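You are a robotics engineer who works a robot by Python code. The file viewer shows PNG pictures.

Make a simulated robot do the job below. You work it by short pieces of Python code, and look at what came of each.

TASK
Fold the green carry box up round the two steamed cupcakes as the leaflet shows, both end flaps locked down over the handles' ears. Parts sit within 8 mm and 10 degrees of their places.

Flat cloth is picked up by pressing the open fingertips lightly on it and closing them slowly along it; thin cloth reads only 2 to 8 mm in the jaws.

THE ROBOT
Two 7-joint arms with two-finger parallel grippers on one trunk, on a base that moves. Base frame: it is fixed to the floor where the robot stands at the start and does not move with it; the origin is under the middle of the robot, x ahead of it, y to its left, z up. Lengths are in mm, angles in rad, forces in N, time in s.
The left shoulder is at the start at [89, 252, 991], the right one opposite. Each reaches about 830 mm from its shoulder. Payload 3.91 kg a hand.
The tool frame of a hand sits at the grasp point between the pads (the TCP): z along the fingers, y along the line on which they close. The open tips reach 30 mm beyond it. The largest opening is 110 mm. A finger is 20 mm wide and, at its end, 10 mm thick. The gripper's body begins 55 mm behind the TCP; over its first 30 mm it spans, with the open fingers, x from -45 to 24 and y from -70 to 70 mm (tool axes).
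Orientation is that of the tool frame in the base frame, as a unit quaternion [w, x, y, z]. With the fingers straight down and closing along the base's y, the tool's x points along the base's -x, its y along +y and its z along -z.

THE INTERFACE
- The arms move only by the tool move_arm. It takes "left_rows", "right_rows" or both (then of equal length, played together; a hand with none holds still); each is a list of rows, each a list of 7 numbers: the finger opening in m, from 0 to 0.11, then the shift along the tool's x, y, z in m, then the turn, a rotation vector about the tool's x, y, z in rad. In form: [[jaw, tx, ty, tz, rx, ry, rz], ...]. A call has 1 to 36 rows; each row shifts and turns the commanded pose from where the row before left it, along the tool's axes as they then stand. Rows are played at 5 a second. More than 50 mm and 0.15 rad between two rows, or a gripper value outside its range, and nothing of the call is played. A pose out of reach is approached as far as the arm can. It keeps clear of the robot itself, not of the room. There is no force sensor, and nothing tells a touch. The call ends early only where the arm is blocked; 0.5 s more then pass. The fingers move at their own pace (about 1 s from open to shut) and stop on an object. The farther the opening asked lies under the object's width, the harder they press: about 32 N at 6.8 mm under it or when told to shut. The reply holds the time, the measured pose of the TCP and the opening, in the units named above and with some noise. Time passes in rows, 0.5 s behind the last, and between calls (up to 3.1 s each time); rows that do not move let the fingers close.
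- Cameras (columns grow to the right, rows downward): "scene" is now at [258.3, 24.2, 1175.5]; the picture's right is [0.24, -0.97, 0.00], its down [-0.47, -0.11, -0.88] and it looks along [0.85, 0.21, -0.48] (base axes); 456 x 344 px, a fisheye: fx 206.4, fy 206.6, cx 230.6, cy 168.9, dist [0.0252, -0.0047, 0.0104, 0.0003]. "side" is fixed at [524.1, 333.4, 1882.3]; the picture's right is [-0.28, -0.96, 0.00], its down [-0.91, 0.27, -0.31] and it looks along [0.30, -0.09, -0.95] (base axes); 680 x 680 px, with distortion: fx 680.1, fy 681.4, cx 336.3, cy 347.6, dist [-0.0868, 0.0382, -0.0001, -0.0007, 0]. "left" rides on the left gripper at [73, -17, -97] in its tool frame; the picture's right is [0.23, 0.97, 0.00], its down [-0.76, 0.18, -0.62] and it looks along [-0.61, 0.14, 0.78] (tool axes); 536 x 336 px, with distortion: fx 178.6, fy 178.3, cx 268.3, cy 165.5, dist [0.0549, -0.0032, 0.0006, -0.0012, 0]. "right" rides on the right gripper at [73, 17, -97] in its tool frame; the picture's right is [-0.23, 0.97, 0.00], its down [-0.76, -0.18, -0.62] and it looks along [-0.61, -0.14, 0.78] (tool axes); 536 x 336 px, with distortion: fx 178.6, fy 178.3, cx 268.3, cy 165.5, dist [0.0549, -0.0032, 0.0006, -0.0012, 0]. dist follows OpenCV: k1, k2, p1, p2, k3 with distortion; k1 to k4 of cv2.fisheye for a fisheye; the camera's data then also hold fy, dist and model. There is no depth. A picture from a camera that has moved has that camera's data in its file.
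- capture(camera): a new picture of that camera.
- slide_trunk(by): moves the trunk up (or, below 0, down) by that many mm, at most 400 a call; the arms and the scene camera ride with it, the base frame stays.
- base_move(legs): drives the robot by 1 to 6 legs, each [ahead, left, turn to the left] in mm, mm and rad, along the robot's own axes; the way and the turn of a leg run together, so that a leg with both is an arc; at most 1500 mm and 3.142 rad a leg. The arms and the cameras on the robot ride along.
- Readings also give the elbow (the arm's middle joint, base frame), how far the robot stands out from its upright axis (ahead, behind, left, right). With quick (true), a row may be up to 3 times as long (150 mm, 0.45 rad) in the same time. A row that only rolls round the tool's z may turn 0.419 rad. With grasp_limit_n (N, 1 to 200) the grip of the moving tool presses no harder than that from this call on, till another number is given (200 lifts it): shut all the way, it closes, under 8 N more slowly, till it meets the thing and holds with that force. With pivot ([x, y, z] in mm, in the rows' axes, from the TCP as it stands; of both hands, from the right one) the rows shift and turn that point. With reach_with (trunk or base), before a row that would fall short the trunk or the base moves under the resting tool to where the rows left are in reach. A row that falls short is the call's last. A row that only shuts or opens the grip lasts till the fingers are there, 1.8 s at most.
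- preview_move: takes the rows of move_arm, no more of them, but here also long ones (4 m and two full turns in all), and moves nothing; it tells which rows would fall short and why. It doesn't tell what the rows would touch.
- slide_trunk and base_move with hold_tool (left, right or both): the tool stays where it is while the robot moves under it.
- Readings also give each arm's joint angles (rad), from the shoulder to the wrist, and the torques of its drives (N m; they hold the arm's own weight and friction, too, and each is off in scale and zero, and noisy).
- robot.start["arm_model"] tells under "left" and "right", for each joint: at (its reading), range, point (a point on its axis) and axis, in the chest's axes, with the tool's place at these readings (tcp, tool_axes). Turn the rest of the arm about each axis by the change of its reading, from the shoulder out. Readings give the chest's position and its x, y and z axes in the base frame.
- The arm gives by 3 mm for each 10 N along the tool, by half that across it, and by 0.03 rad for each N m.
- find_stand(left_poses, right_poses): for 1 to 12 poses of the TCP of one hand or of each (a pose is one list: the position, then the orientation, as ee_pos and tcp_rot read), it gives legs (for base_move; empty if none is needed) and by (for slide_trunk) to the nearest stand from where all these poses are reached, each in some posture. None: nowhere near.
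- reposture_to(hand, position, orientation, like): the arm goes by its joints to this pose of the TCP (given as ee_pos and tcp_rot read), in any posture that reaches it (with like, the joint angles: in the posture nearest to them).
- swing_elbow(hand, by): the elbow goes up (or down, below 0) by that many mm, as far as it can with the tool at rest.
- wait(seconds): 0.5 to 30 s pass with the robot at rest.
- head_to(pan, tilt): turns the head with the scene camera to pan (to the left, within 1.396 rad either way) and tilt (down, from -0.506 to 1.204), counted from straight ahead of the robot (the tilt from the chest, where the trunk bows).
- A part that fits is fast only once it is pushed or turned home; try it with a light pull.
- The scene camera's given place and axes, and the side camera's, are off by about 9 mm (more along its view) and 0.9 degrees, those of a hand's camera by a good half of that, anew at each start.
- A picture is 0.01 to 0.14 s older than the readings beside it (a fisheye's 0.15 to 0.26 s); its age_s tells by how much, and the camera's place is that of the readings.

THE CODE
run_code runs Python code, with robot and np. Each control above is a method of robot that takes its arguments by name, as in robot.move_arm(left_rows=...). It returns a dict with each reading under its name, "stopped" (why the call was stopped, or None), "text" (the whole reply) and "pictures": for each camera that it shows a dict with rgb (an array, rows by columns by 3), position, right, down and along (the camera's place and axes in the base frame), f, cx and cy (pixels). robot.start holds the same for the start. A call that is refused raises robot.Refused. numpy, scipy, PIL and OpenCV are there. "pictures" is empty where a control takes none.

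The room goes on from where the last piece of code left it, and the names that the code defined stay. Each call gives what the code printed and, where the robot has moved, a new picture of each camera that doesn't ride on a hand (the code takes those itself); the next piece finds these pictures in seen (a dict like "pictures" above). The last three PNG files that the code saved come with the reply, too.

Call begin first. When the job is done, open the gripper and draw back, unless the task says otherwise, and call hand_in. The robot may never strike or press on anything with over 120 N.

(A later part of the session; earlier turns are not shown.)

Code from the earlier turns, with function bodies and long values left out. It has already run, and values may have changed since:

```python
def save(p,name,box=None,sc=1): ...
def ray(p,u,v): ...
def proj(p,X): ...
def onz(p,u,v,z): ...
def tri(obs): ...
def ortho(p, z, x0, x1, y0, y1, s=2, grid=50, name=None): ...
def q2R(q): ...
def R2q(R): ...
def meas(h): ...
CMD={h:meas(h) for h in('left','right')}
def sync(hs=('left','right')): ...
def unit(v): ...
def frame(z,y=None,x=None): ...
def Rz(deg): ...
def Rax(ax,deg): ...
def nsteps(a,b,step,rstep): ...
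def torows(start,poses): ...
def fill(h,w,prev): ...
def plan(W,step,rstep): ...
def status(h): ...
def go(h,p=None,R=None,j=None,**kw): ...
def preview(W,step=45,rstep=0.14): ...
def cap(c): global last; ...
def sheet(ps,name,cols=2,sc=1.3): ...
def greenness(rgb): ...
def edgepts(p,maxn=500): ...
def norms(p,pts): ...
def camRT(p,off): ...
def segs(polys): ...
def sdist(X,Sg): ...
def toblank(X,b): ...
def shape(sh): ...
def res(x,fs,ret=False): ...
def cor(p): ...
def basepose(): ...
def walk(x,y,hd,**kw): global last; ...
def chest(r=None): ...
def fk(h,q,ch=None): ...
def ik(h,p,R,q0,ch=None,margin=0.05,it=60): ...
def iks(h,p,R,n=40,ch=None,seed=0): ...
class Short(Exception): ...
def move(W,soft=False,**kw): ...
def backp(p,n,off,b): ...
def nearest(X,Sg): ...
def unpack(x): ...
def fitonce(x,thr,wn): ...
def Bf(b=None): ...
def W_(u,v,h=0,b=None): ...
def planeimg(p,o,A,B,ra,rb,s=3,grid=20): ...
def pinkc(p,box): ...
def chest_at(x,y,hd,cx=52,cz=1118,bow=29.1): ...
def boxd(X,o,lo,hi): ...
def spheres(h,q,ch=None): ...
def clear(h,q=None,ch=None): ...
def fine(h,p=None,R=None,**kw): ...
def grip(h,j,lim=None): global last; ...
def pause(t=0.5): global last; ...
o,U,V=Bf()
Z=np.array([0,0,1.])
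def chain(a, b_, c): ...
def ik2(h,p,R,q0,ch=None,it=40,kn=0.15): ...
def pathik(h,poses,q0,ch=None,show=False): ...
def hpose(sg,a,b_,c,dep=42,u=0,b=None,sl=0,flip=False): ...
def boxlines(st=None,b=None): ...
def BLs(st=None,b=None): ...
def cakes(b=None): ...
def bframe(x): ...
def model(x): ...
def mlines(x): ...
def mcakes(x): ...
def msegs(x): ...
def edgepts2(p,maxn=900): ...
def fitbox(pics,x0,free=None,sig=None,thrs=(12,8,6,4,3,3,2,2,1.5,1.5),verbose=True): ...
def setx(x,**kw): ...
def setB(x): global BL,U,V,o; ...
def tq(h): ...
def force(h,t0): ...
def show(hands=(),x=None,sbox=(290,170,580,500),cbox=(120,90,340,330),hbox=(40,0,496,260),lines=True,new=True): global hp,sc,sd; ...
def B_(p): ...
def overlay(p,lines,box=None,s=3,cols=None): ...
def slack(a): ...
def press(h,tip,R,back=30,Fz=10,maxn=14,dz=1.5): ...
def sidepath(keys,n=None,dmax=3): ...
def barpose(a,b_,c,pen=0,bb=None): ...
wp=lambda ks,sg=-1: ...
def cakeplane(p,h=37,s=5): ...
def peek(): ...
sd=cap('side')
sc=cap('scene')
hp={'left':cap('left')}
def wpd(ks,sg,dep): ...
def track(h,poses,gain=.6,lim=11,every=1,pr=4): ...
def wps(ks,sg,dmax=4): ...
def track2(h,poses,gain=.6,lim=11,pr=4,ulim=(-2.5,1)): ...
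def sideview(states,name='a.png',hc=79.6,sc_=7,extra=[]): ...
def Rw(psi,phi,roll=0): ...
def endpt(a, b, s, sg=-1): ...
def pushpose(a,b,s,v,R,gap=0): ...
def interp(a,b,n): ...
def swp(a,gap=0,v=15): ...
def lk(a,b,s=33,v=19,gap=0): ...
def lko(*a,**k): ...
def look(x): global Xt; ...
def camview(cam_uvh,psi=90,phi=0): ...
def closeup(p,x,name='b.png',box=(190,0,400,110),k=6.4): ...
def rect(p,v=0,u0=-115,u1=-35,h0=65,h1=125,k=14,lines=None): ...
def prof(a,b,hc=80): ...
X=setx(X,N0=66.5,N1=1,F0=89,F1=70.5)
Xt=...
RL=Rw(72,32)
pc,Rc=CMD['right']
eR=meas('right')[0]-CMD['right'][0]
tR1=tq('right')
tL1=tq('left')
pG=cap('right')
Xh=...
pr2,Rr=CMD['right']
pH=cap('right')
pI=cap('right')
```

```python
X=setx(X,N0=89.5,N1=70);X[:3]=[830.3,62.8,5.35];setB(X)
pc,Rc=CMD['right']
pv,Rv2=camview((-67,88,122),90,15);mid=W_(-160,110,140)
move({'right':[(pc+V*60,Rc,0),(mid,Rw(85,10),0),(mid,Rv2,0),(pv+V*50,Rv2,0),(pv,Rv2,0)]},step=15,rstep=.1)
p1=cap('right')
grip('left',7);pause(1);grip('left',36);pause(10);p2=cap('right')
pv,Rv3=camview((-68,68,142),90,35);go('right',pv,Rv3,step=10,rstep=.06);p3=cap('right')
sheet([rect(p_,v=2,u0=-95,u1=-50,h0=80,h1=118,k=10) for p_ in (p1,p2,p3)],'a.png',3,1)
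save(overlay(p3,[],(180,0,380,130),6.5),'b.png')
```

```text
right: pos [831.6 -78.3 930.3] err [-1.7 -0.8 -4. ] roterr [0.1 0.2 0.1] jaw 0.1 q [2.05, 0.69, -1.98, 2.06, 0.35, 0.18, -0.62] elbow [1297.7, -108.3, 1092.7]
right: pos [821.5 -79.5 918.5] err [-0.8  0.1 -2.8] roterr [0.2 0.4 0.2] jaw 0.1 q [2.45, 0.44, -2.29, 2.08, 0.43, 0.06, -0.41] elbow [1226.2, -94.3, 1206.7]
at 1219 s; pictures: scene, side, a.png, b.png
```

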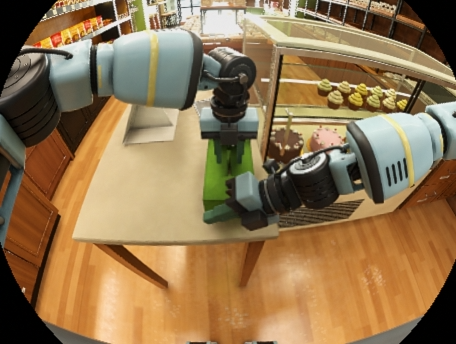

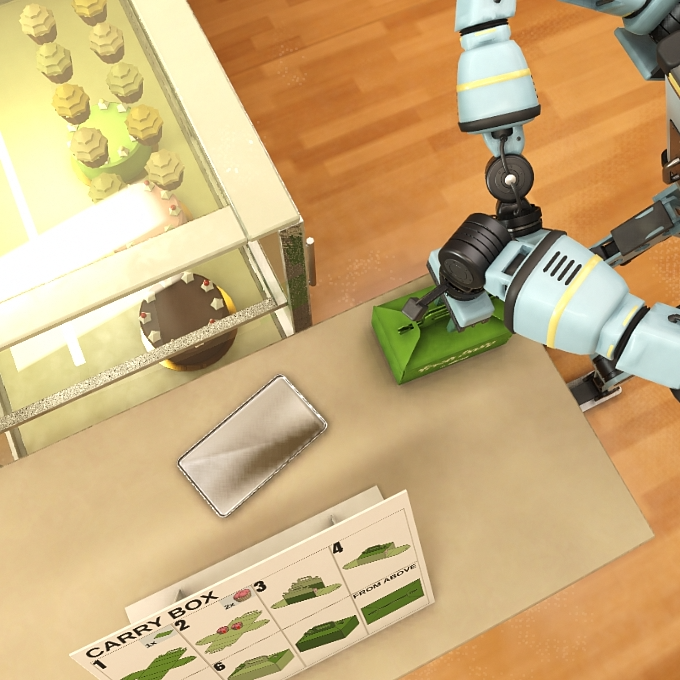

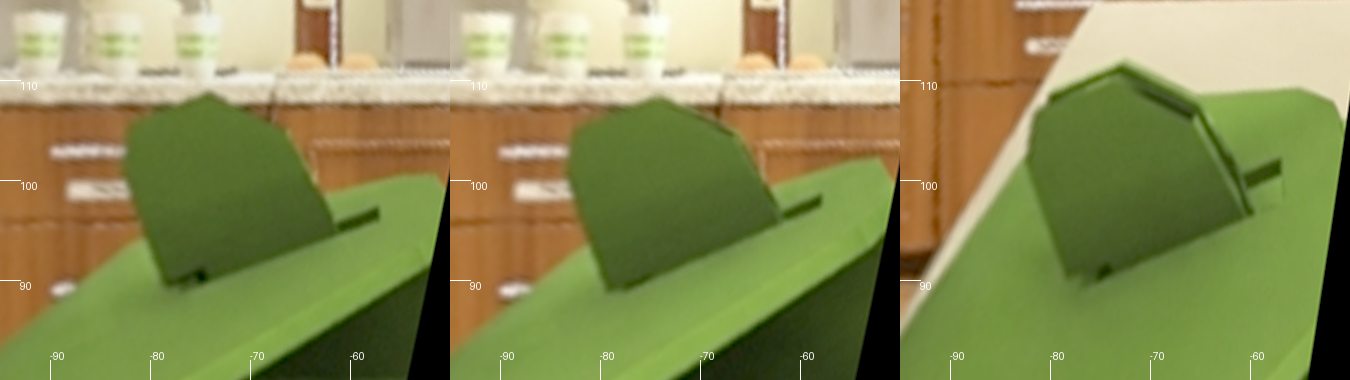

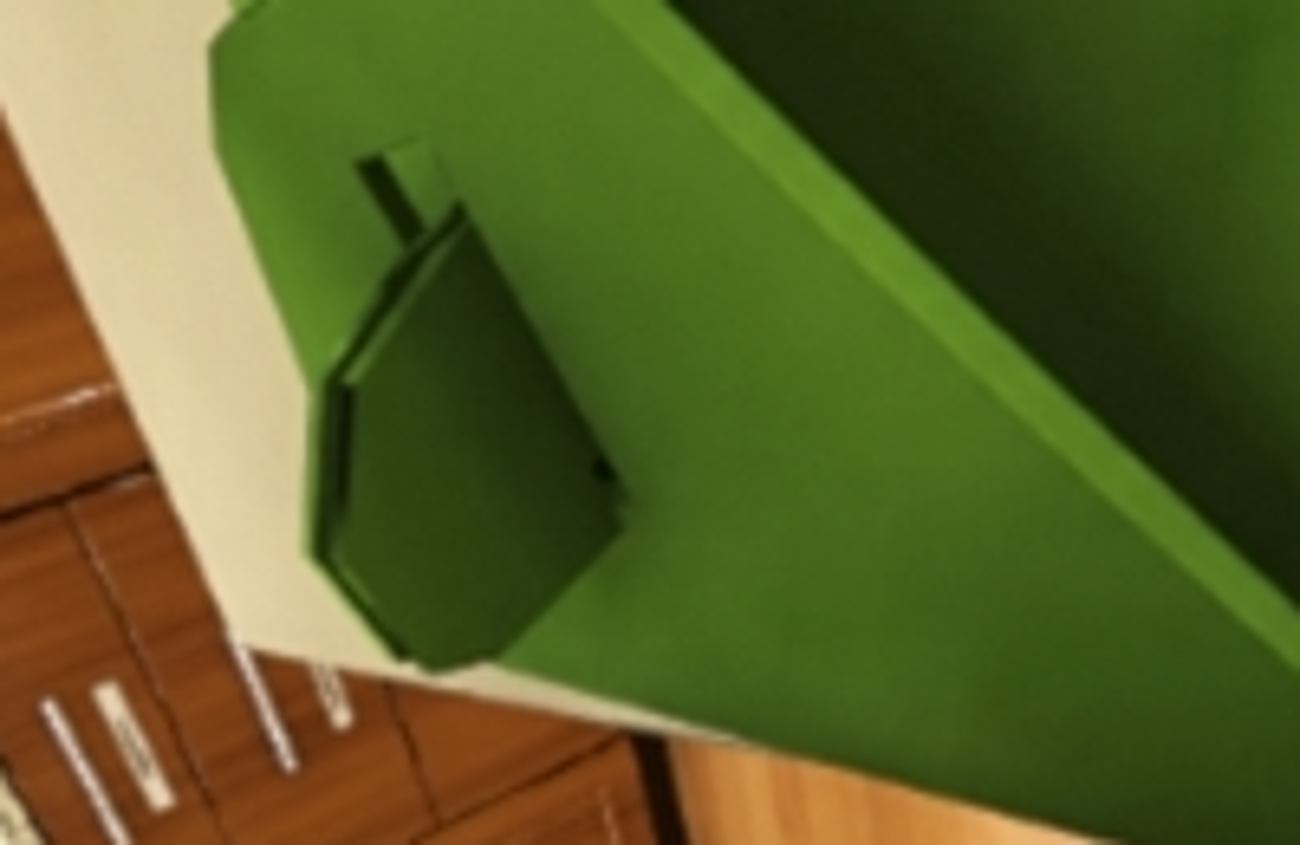

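```python
pc,Rc=CMD['right']
move({'right':[(pc+V*60-U*20+Z*15,Rc,0),(W_(-180,190,140),Rv2,0),(W_(-190,210,150),Rw(82,22),0)]},step=20,rstep=.1)
go('right',None,None,80)
pc,Rc=CMD['left']
go('left',pc+Z*60,Rc,36,step=10);go('left',pc+Z*130+U*10,Rc,90,step=15)
pause(30);pause(30)
show(('left','right'),lines=False)
Xt=fitbox([sd,sc,hp['left'],hp['right']],X,free=['x','y','yaw','L0','L1','L2','R0','R1','R2','N0','N1','F0','F1'],thrs=(5,4,3,3,2,2,1.5,1.5),sig={'x':3,'y':3,'yaw':2,'N0':4,'N1':5,'F0':4,'F1':5,'L0':3,'L1':3,'L2':3,'R0':3,'R1':3,'R2':3})
```

```text
right: pos [1054.8 -109.   969.6] err [-2.3 -2.2 -1.4] roterr [-0.2 -0.  -0.1] jaw 0.1 q [2.35, 1.51, -2.08, 2.35, -0.58, 0.59, -1.33] elbow [1458.8, -317.3, 1100.4]
right: pos [1054.8 -108.9  969.5] err [-2.3 -2.1 -1.5] roterr [-0.2  0.1 -0.1] jaw 79.8 q [2.35, 1.51, -2.08, 2.35, -0.57, 0.59, -1.33] elbow [1458.8, -317.3, 1100.4]
left: pos [ 829.8   64.2 1009.3] err [-1.6 -1.4  0.1] roterr [-0.1  0.1  0.1] jaw 35.6 q [2.5, 0.09, -1.96, 1.25, -1.06, 1.4, 1.03] elbow [598.6, -136.9, 1236.0]
left: pos [ 828.7   73.5 1078.5] err [-1.8 -2.1 -0.7] roterr [-0.2 -0.  -0.2] jaw 90.3 q [2.56, 0.06, -1.9, 1.1, -1.01, 1.55, 0.95] elbow [611.3, -148.1, 1255.5]
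x=832.1(0.2) y=63.9(0.3) yaw=5.0(0.1) L0=87.5(0.2) L1=92.0(1.1) L2=-87.4(1.7) R0=90.9(0.2) R1=89.4(0.8) R2=-92.1(0.8) N0=88.2(0.3) N1=70.1(1.2) F0=89.9(0.2) F1=70.6(4.9) | inl ['320/900', '268/268', '503/514', '623/900'] med 0.24
at 1289 s; pictures: scene, side, a.png, b.png, c.png
```

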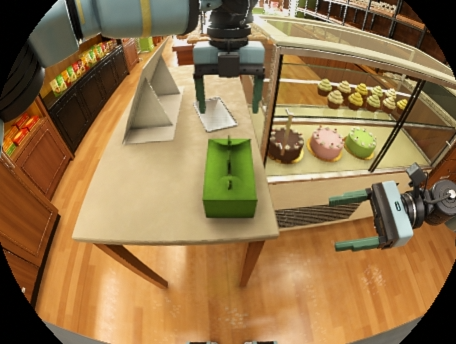

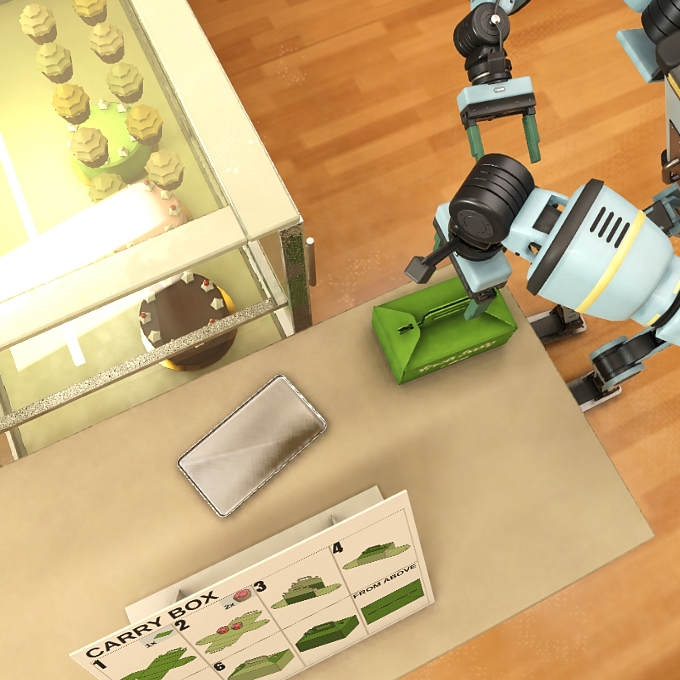

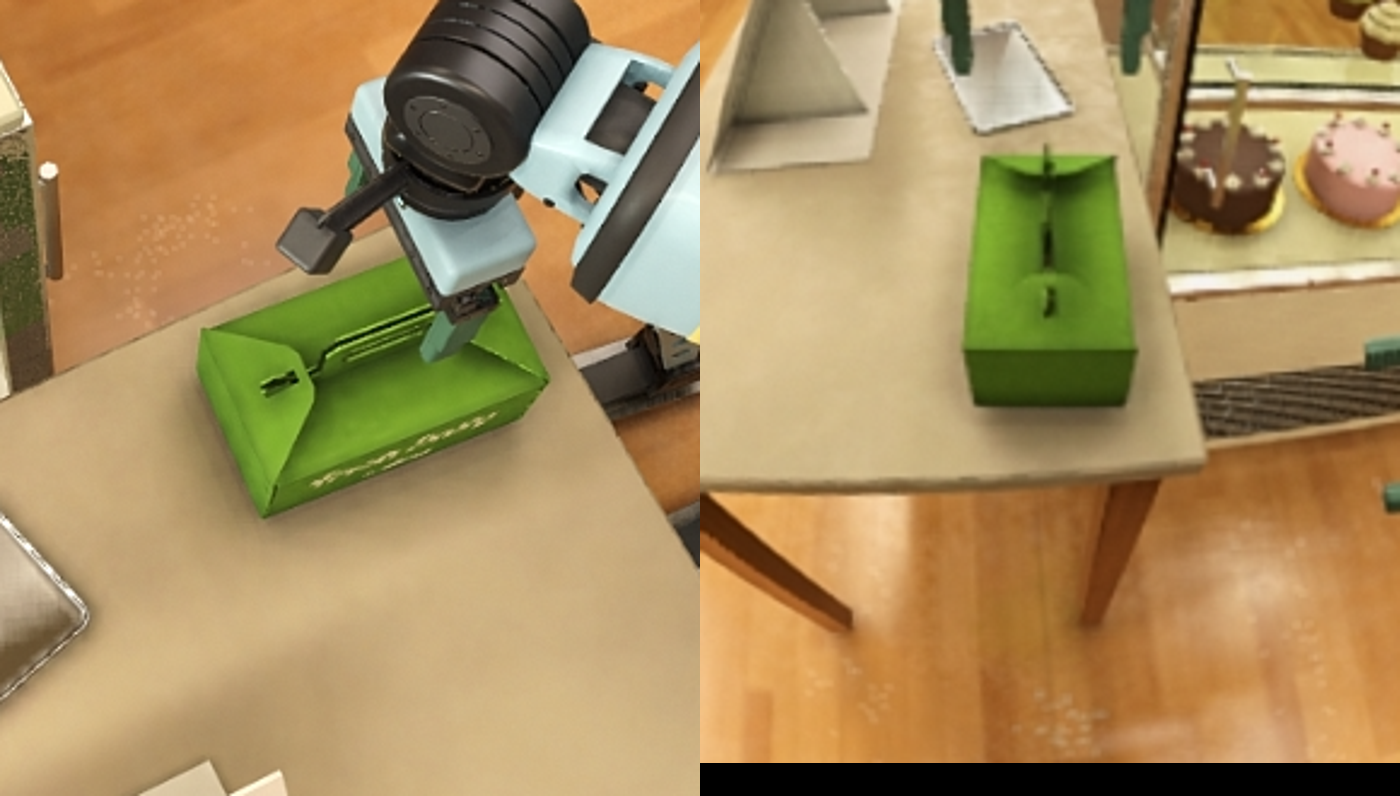

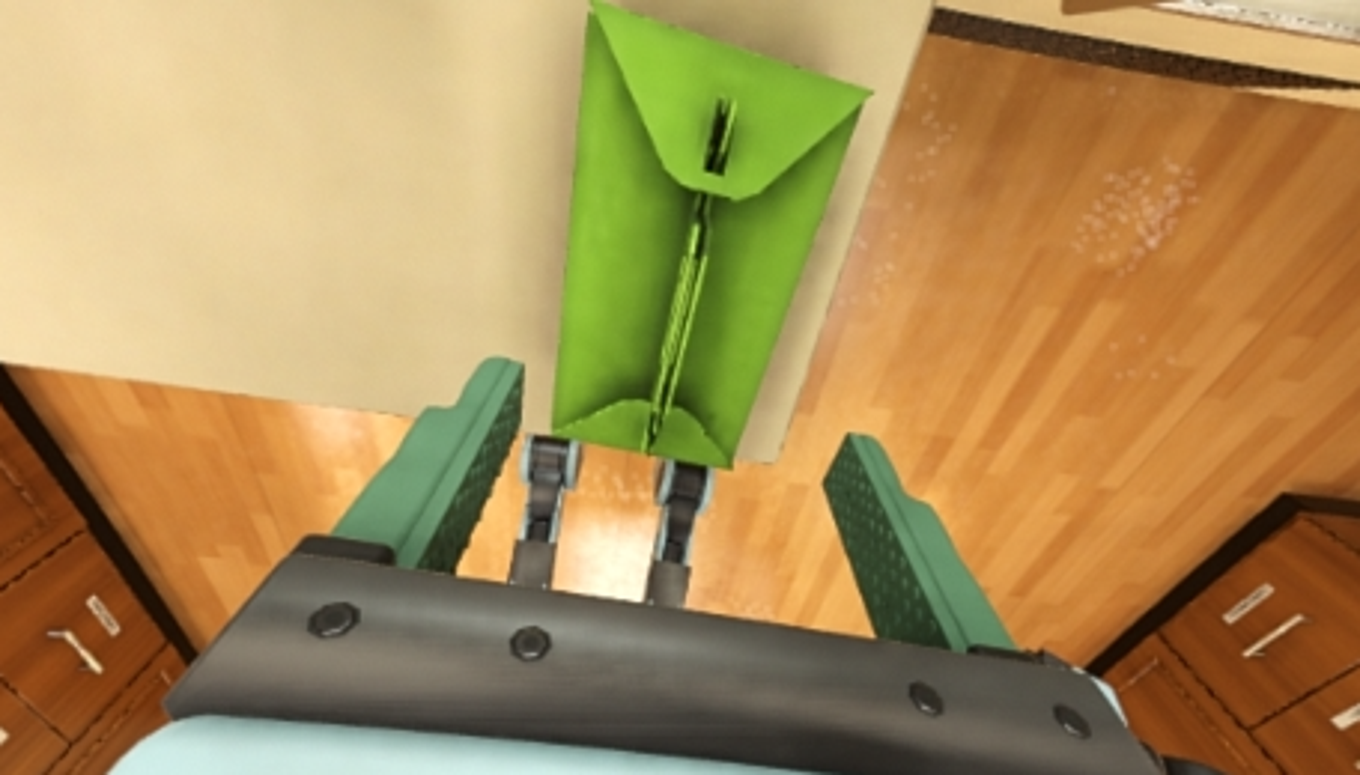

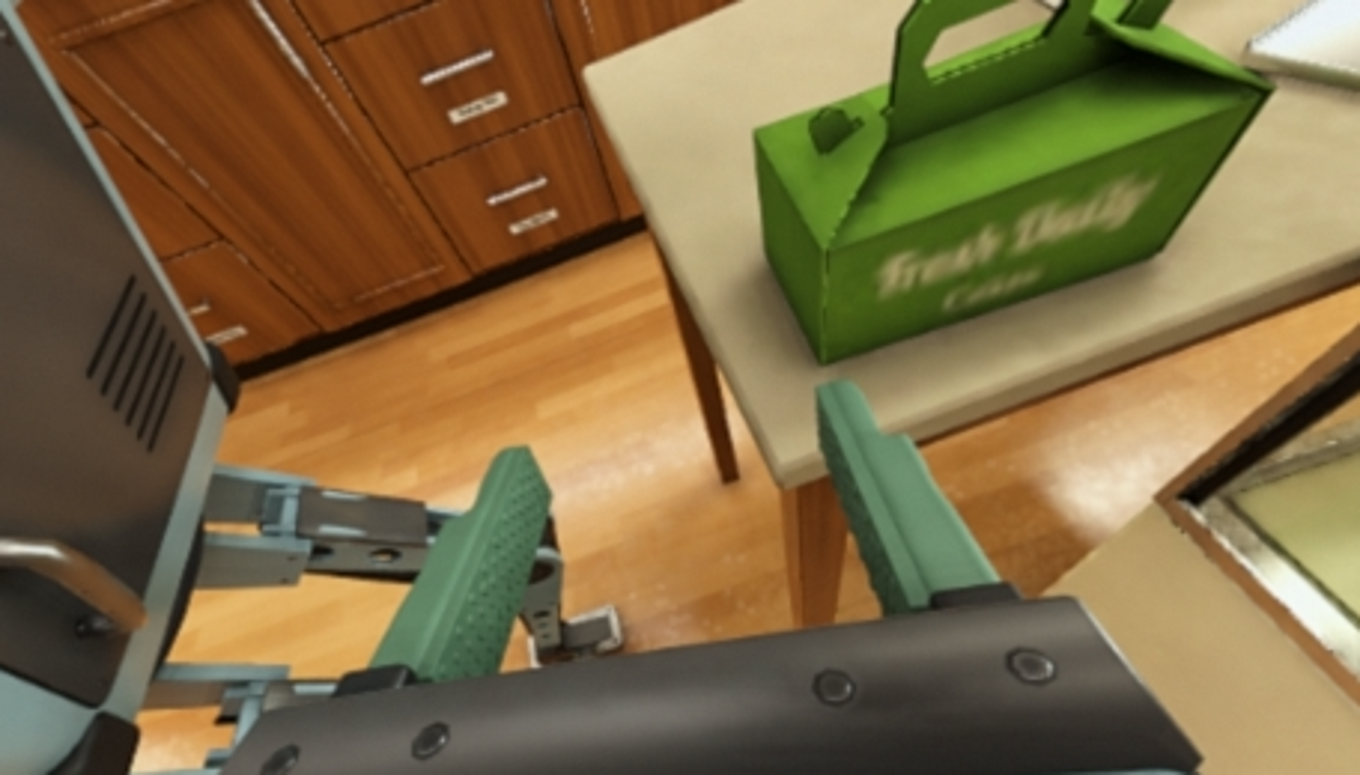

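```python
pc,Rc=CMD['left']
go('left',np.array([660,-70,1090.]),Rc,100,step=20)
pause(20)
show(('right',),lines=False)
Xf=fitbox([sd,sc,hp['right']],Xt,free=['x','y','yaw','L0','R0','N0','N1','F0','F1'],thrs=(4,3,3,2,2,1.5,1.5),sig={'x':3,'y':3,'yaw':2,'N0':4,'N1':5,'F0':4,'F1':5,'L0':3,'R0':3})
save(overlay(sd,[],(355,265,535,400),7),'c.png')
```

```text
left: pos [ 658.8  -71.  1088.6] err [-1.2 -1.  -1.4] roterr [-0.3 -0.3 -0.1] jaw 99.0 q [2.68, 0.75, -1.78, 1.94, -1.09, 1.61, 1.15] elbow [402.7, -246.6, 1252.6]
x=832.4(0.2) y=62.7(0.3) yaw=5.1(0.1) L0=87.8(0.2) R0=90.5(0.2) N0=89.0(0.3) N1=69.0(1.2) F0=88.9(0.5) F1=70.6(4.7) | inl ['299/900', '278/278', '619/900'] med 0.30
at 1312 s; pictures: scene, side, a.png, b.png, c.png
```

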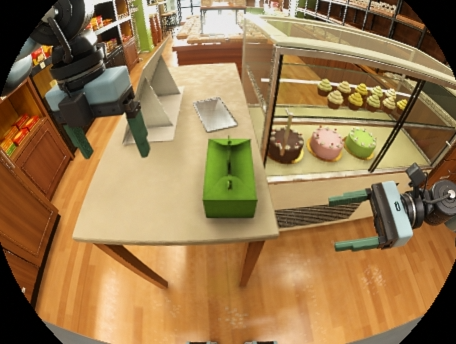

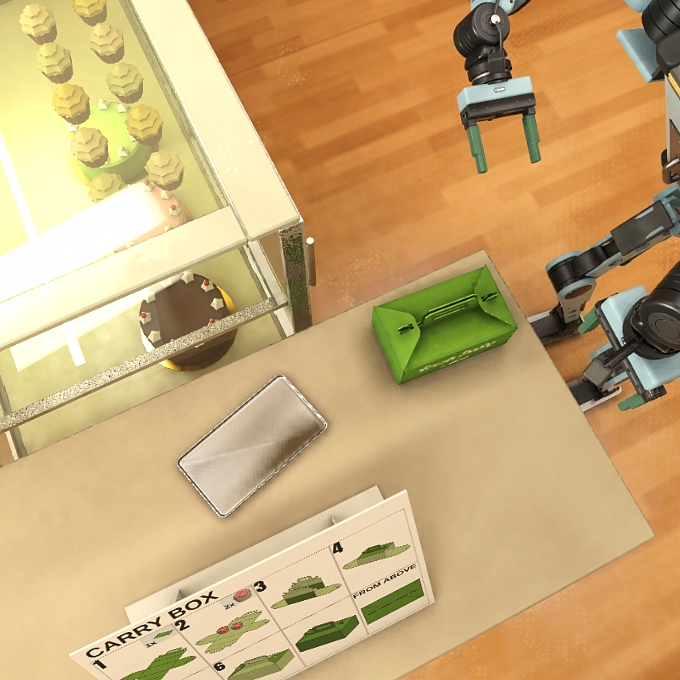

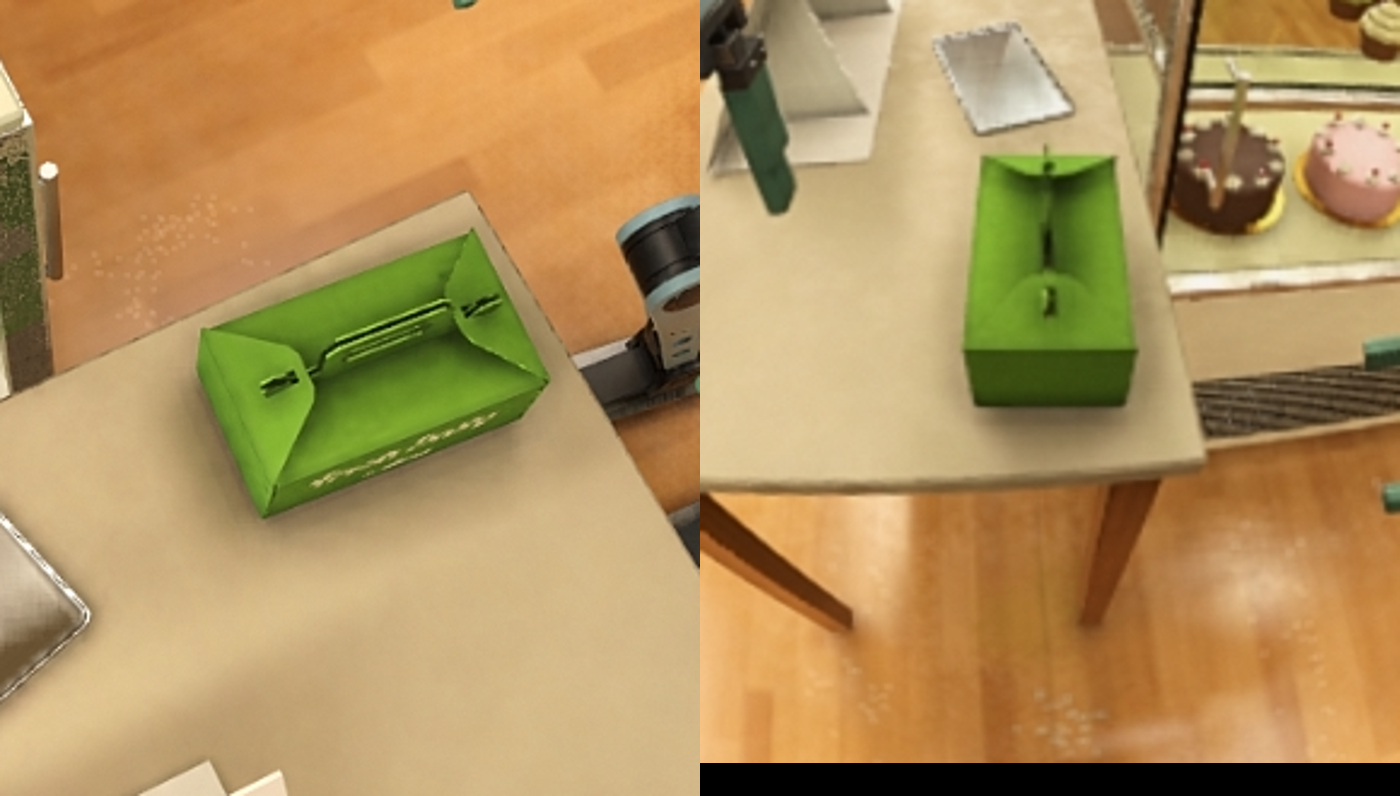

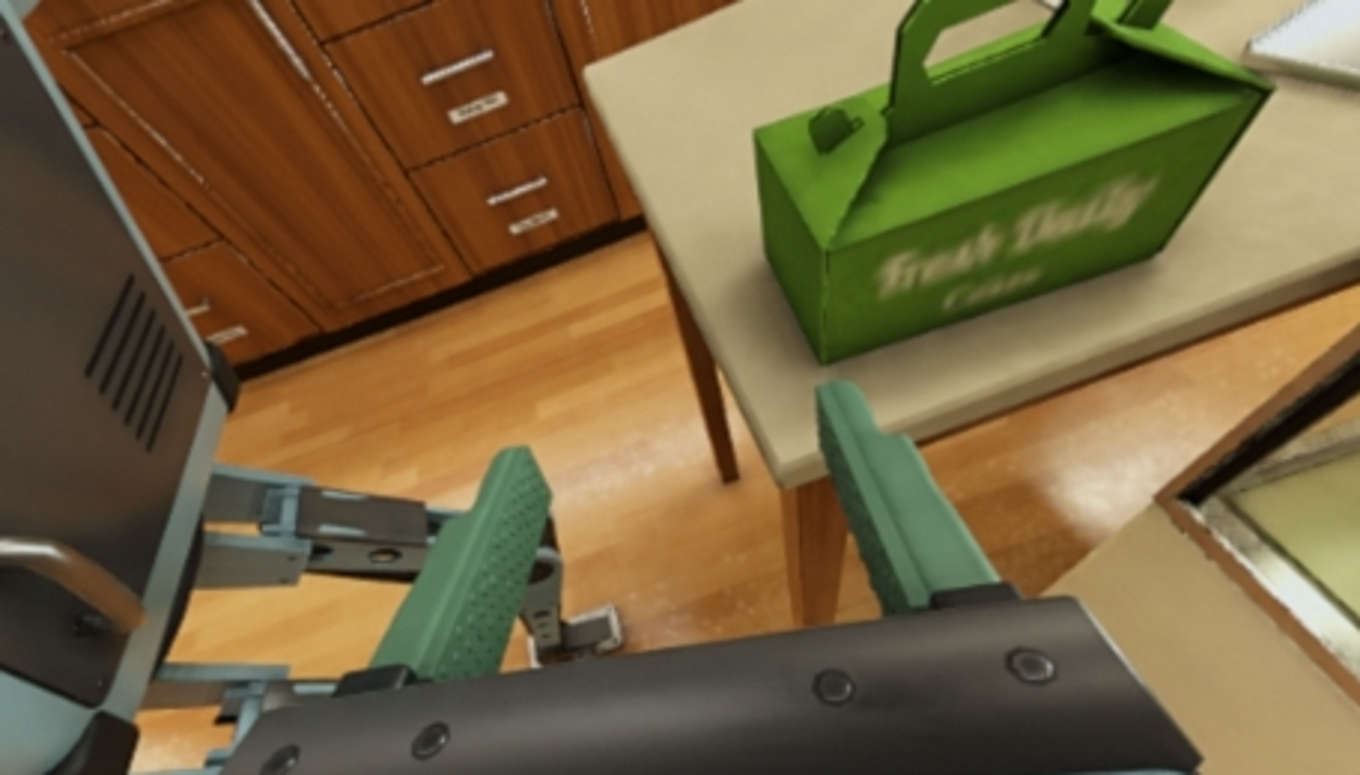

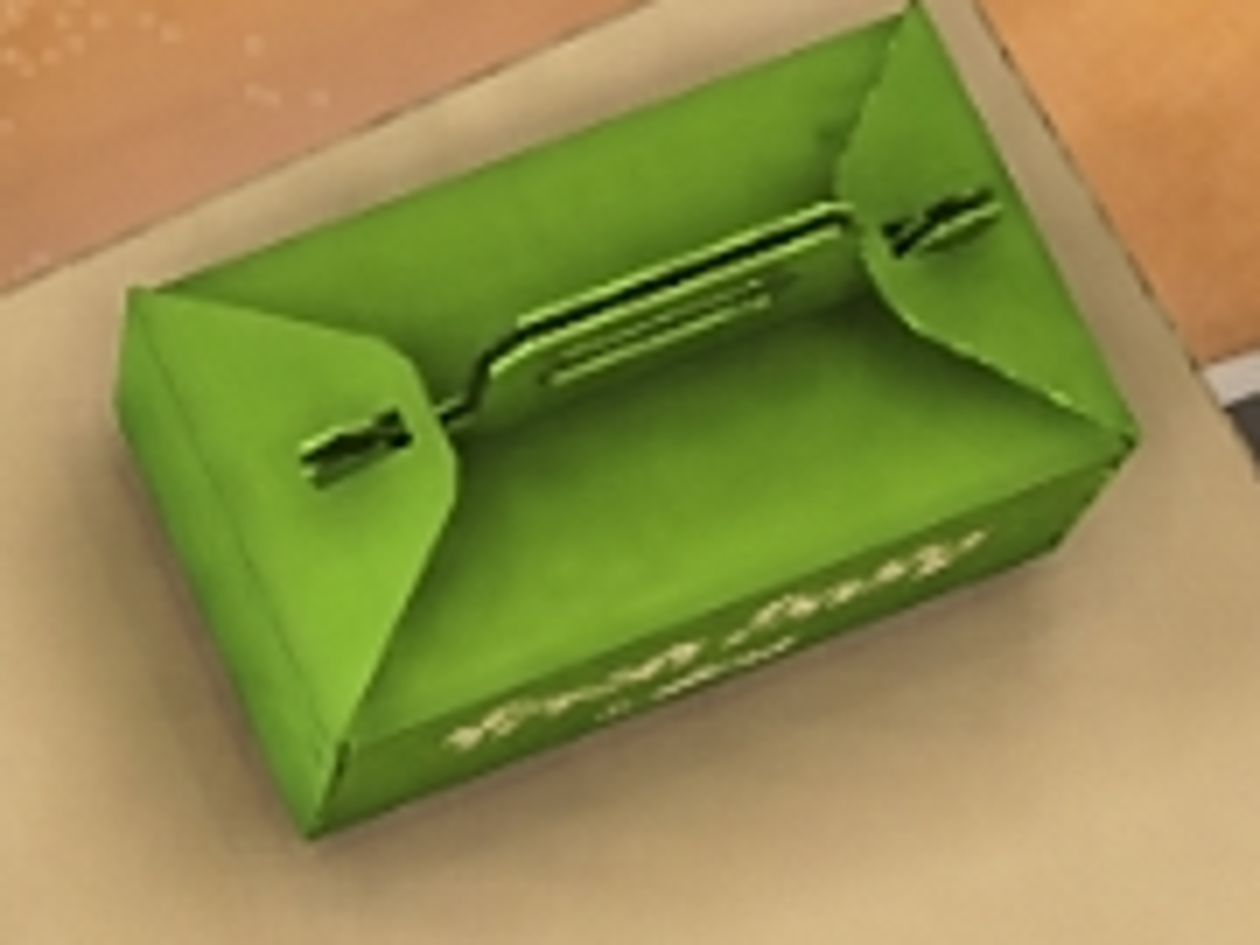

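Request:
hand_in()

```text
Handed in.
```

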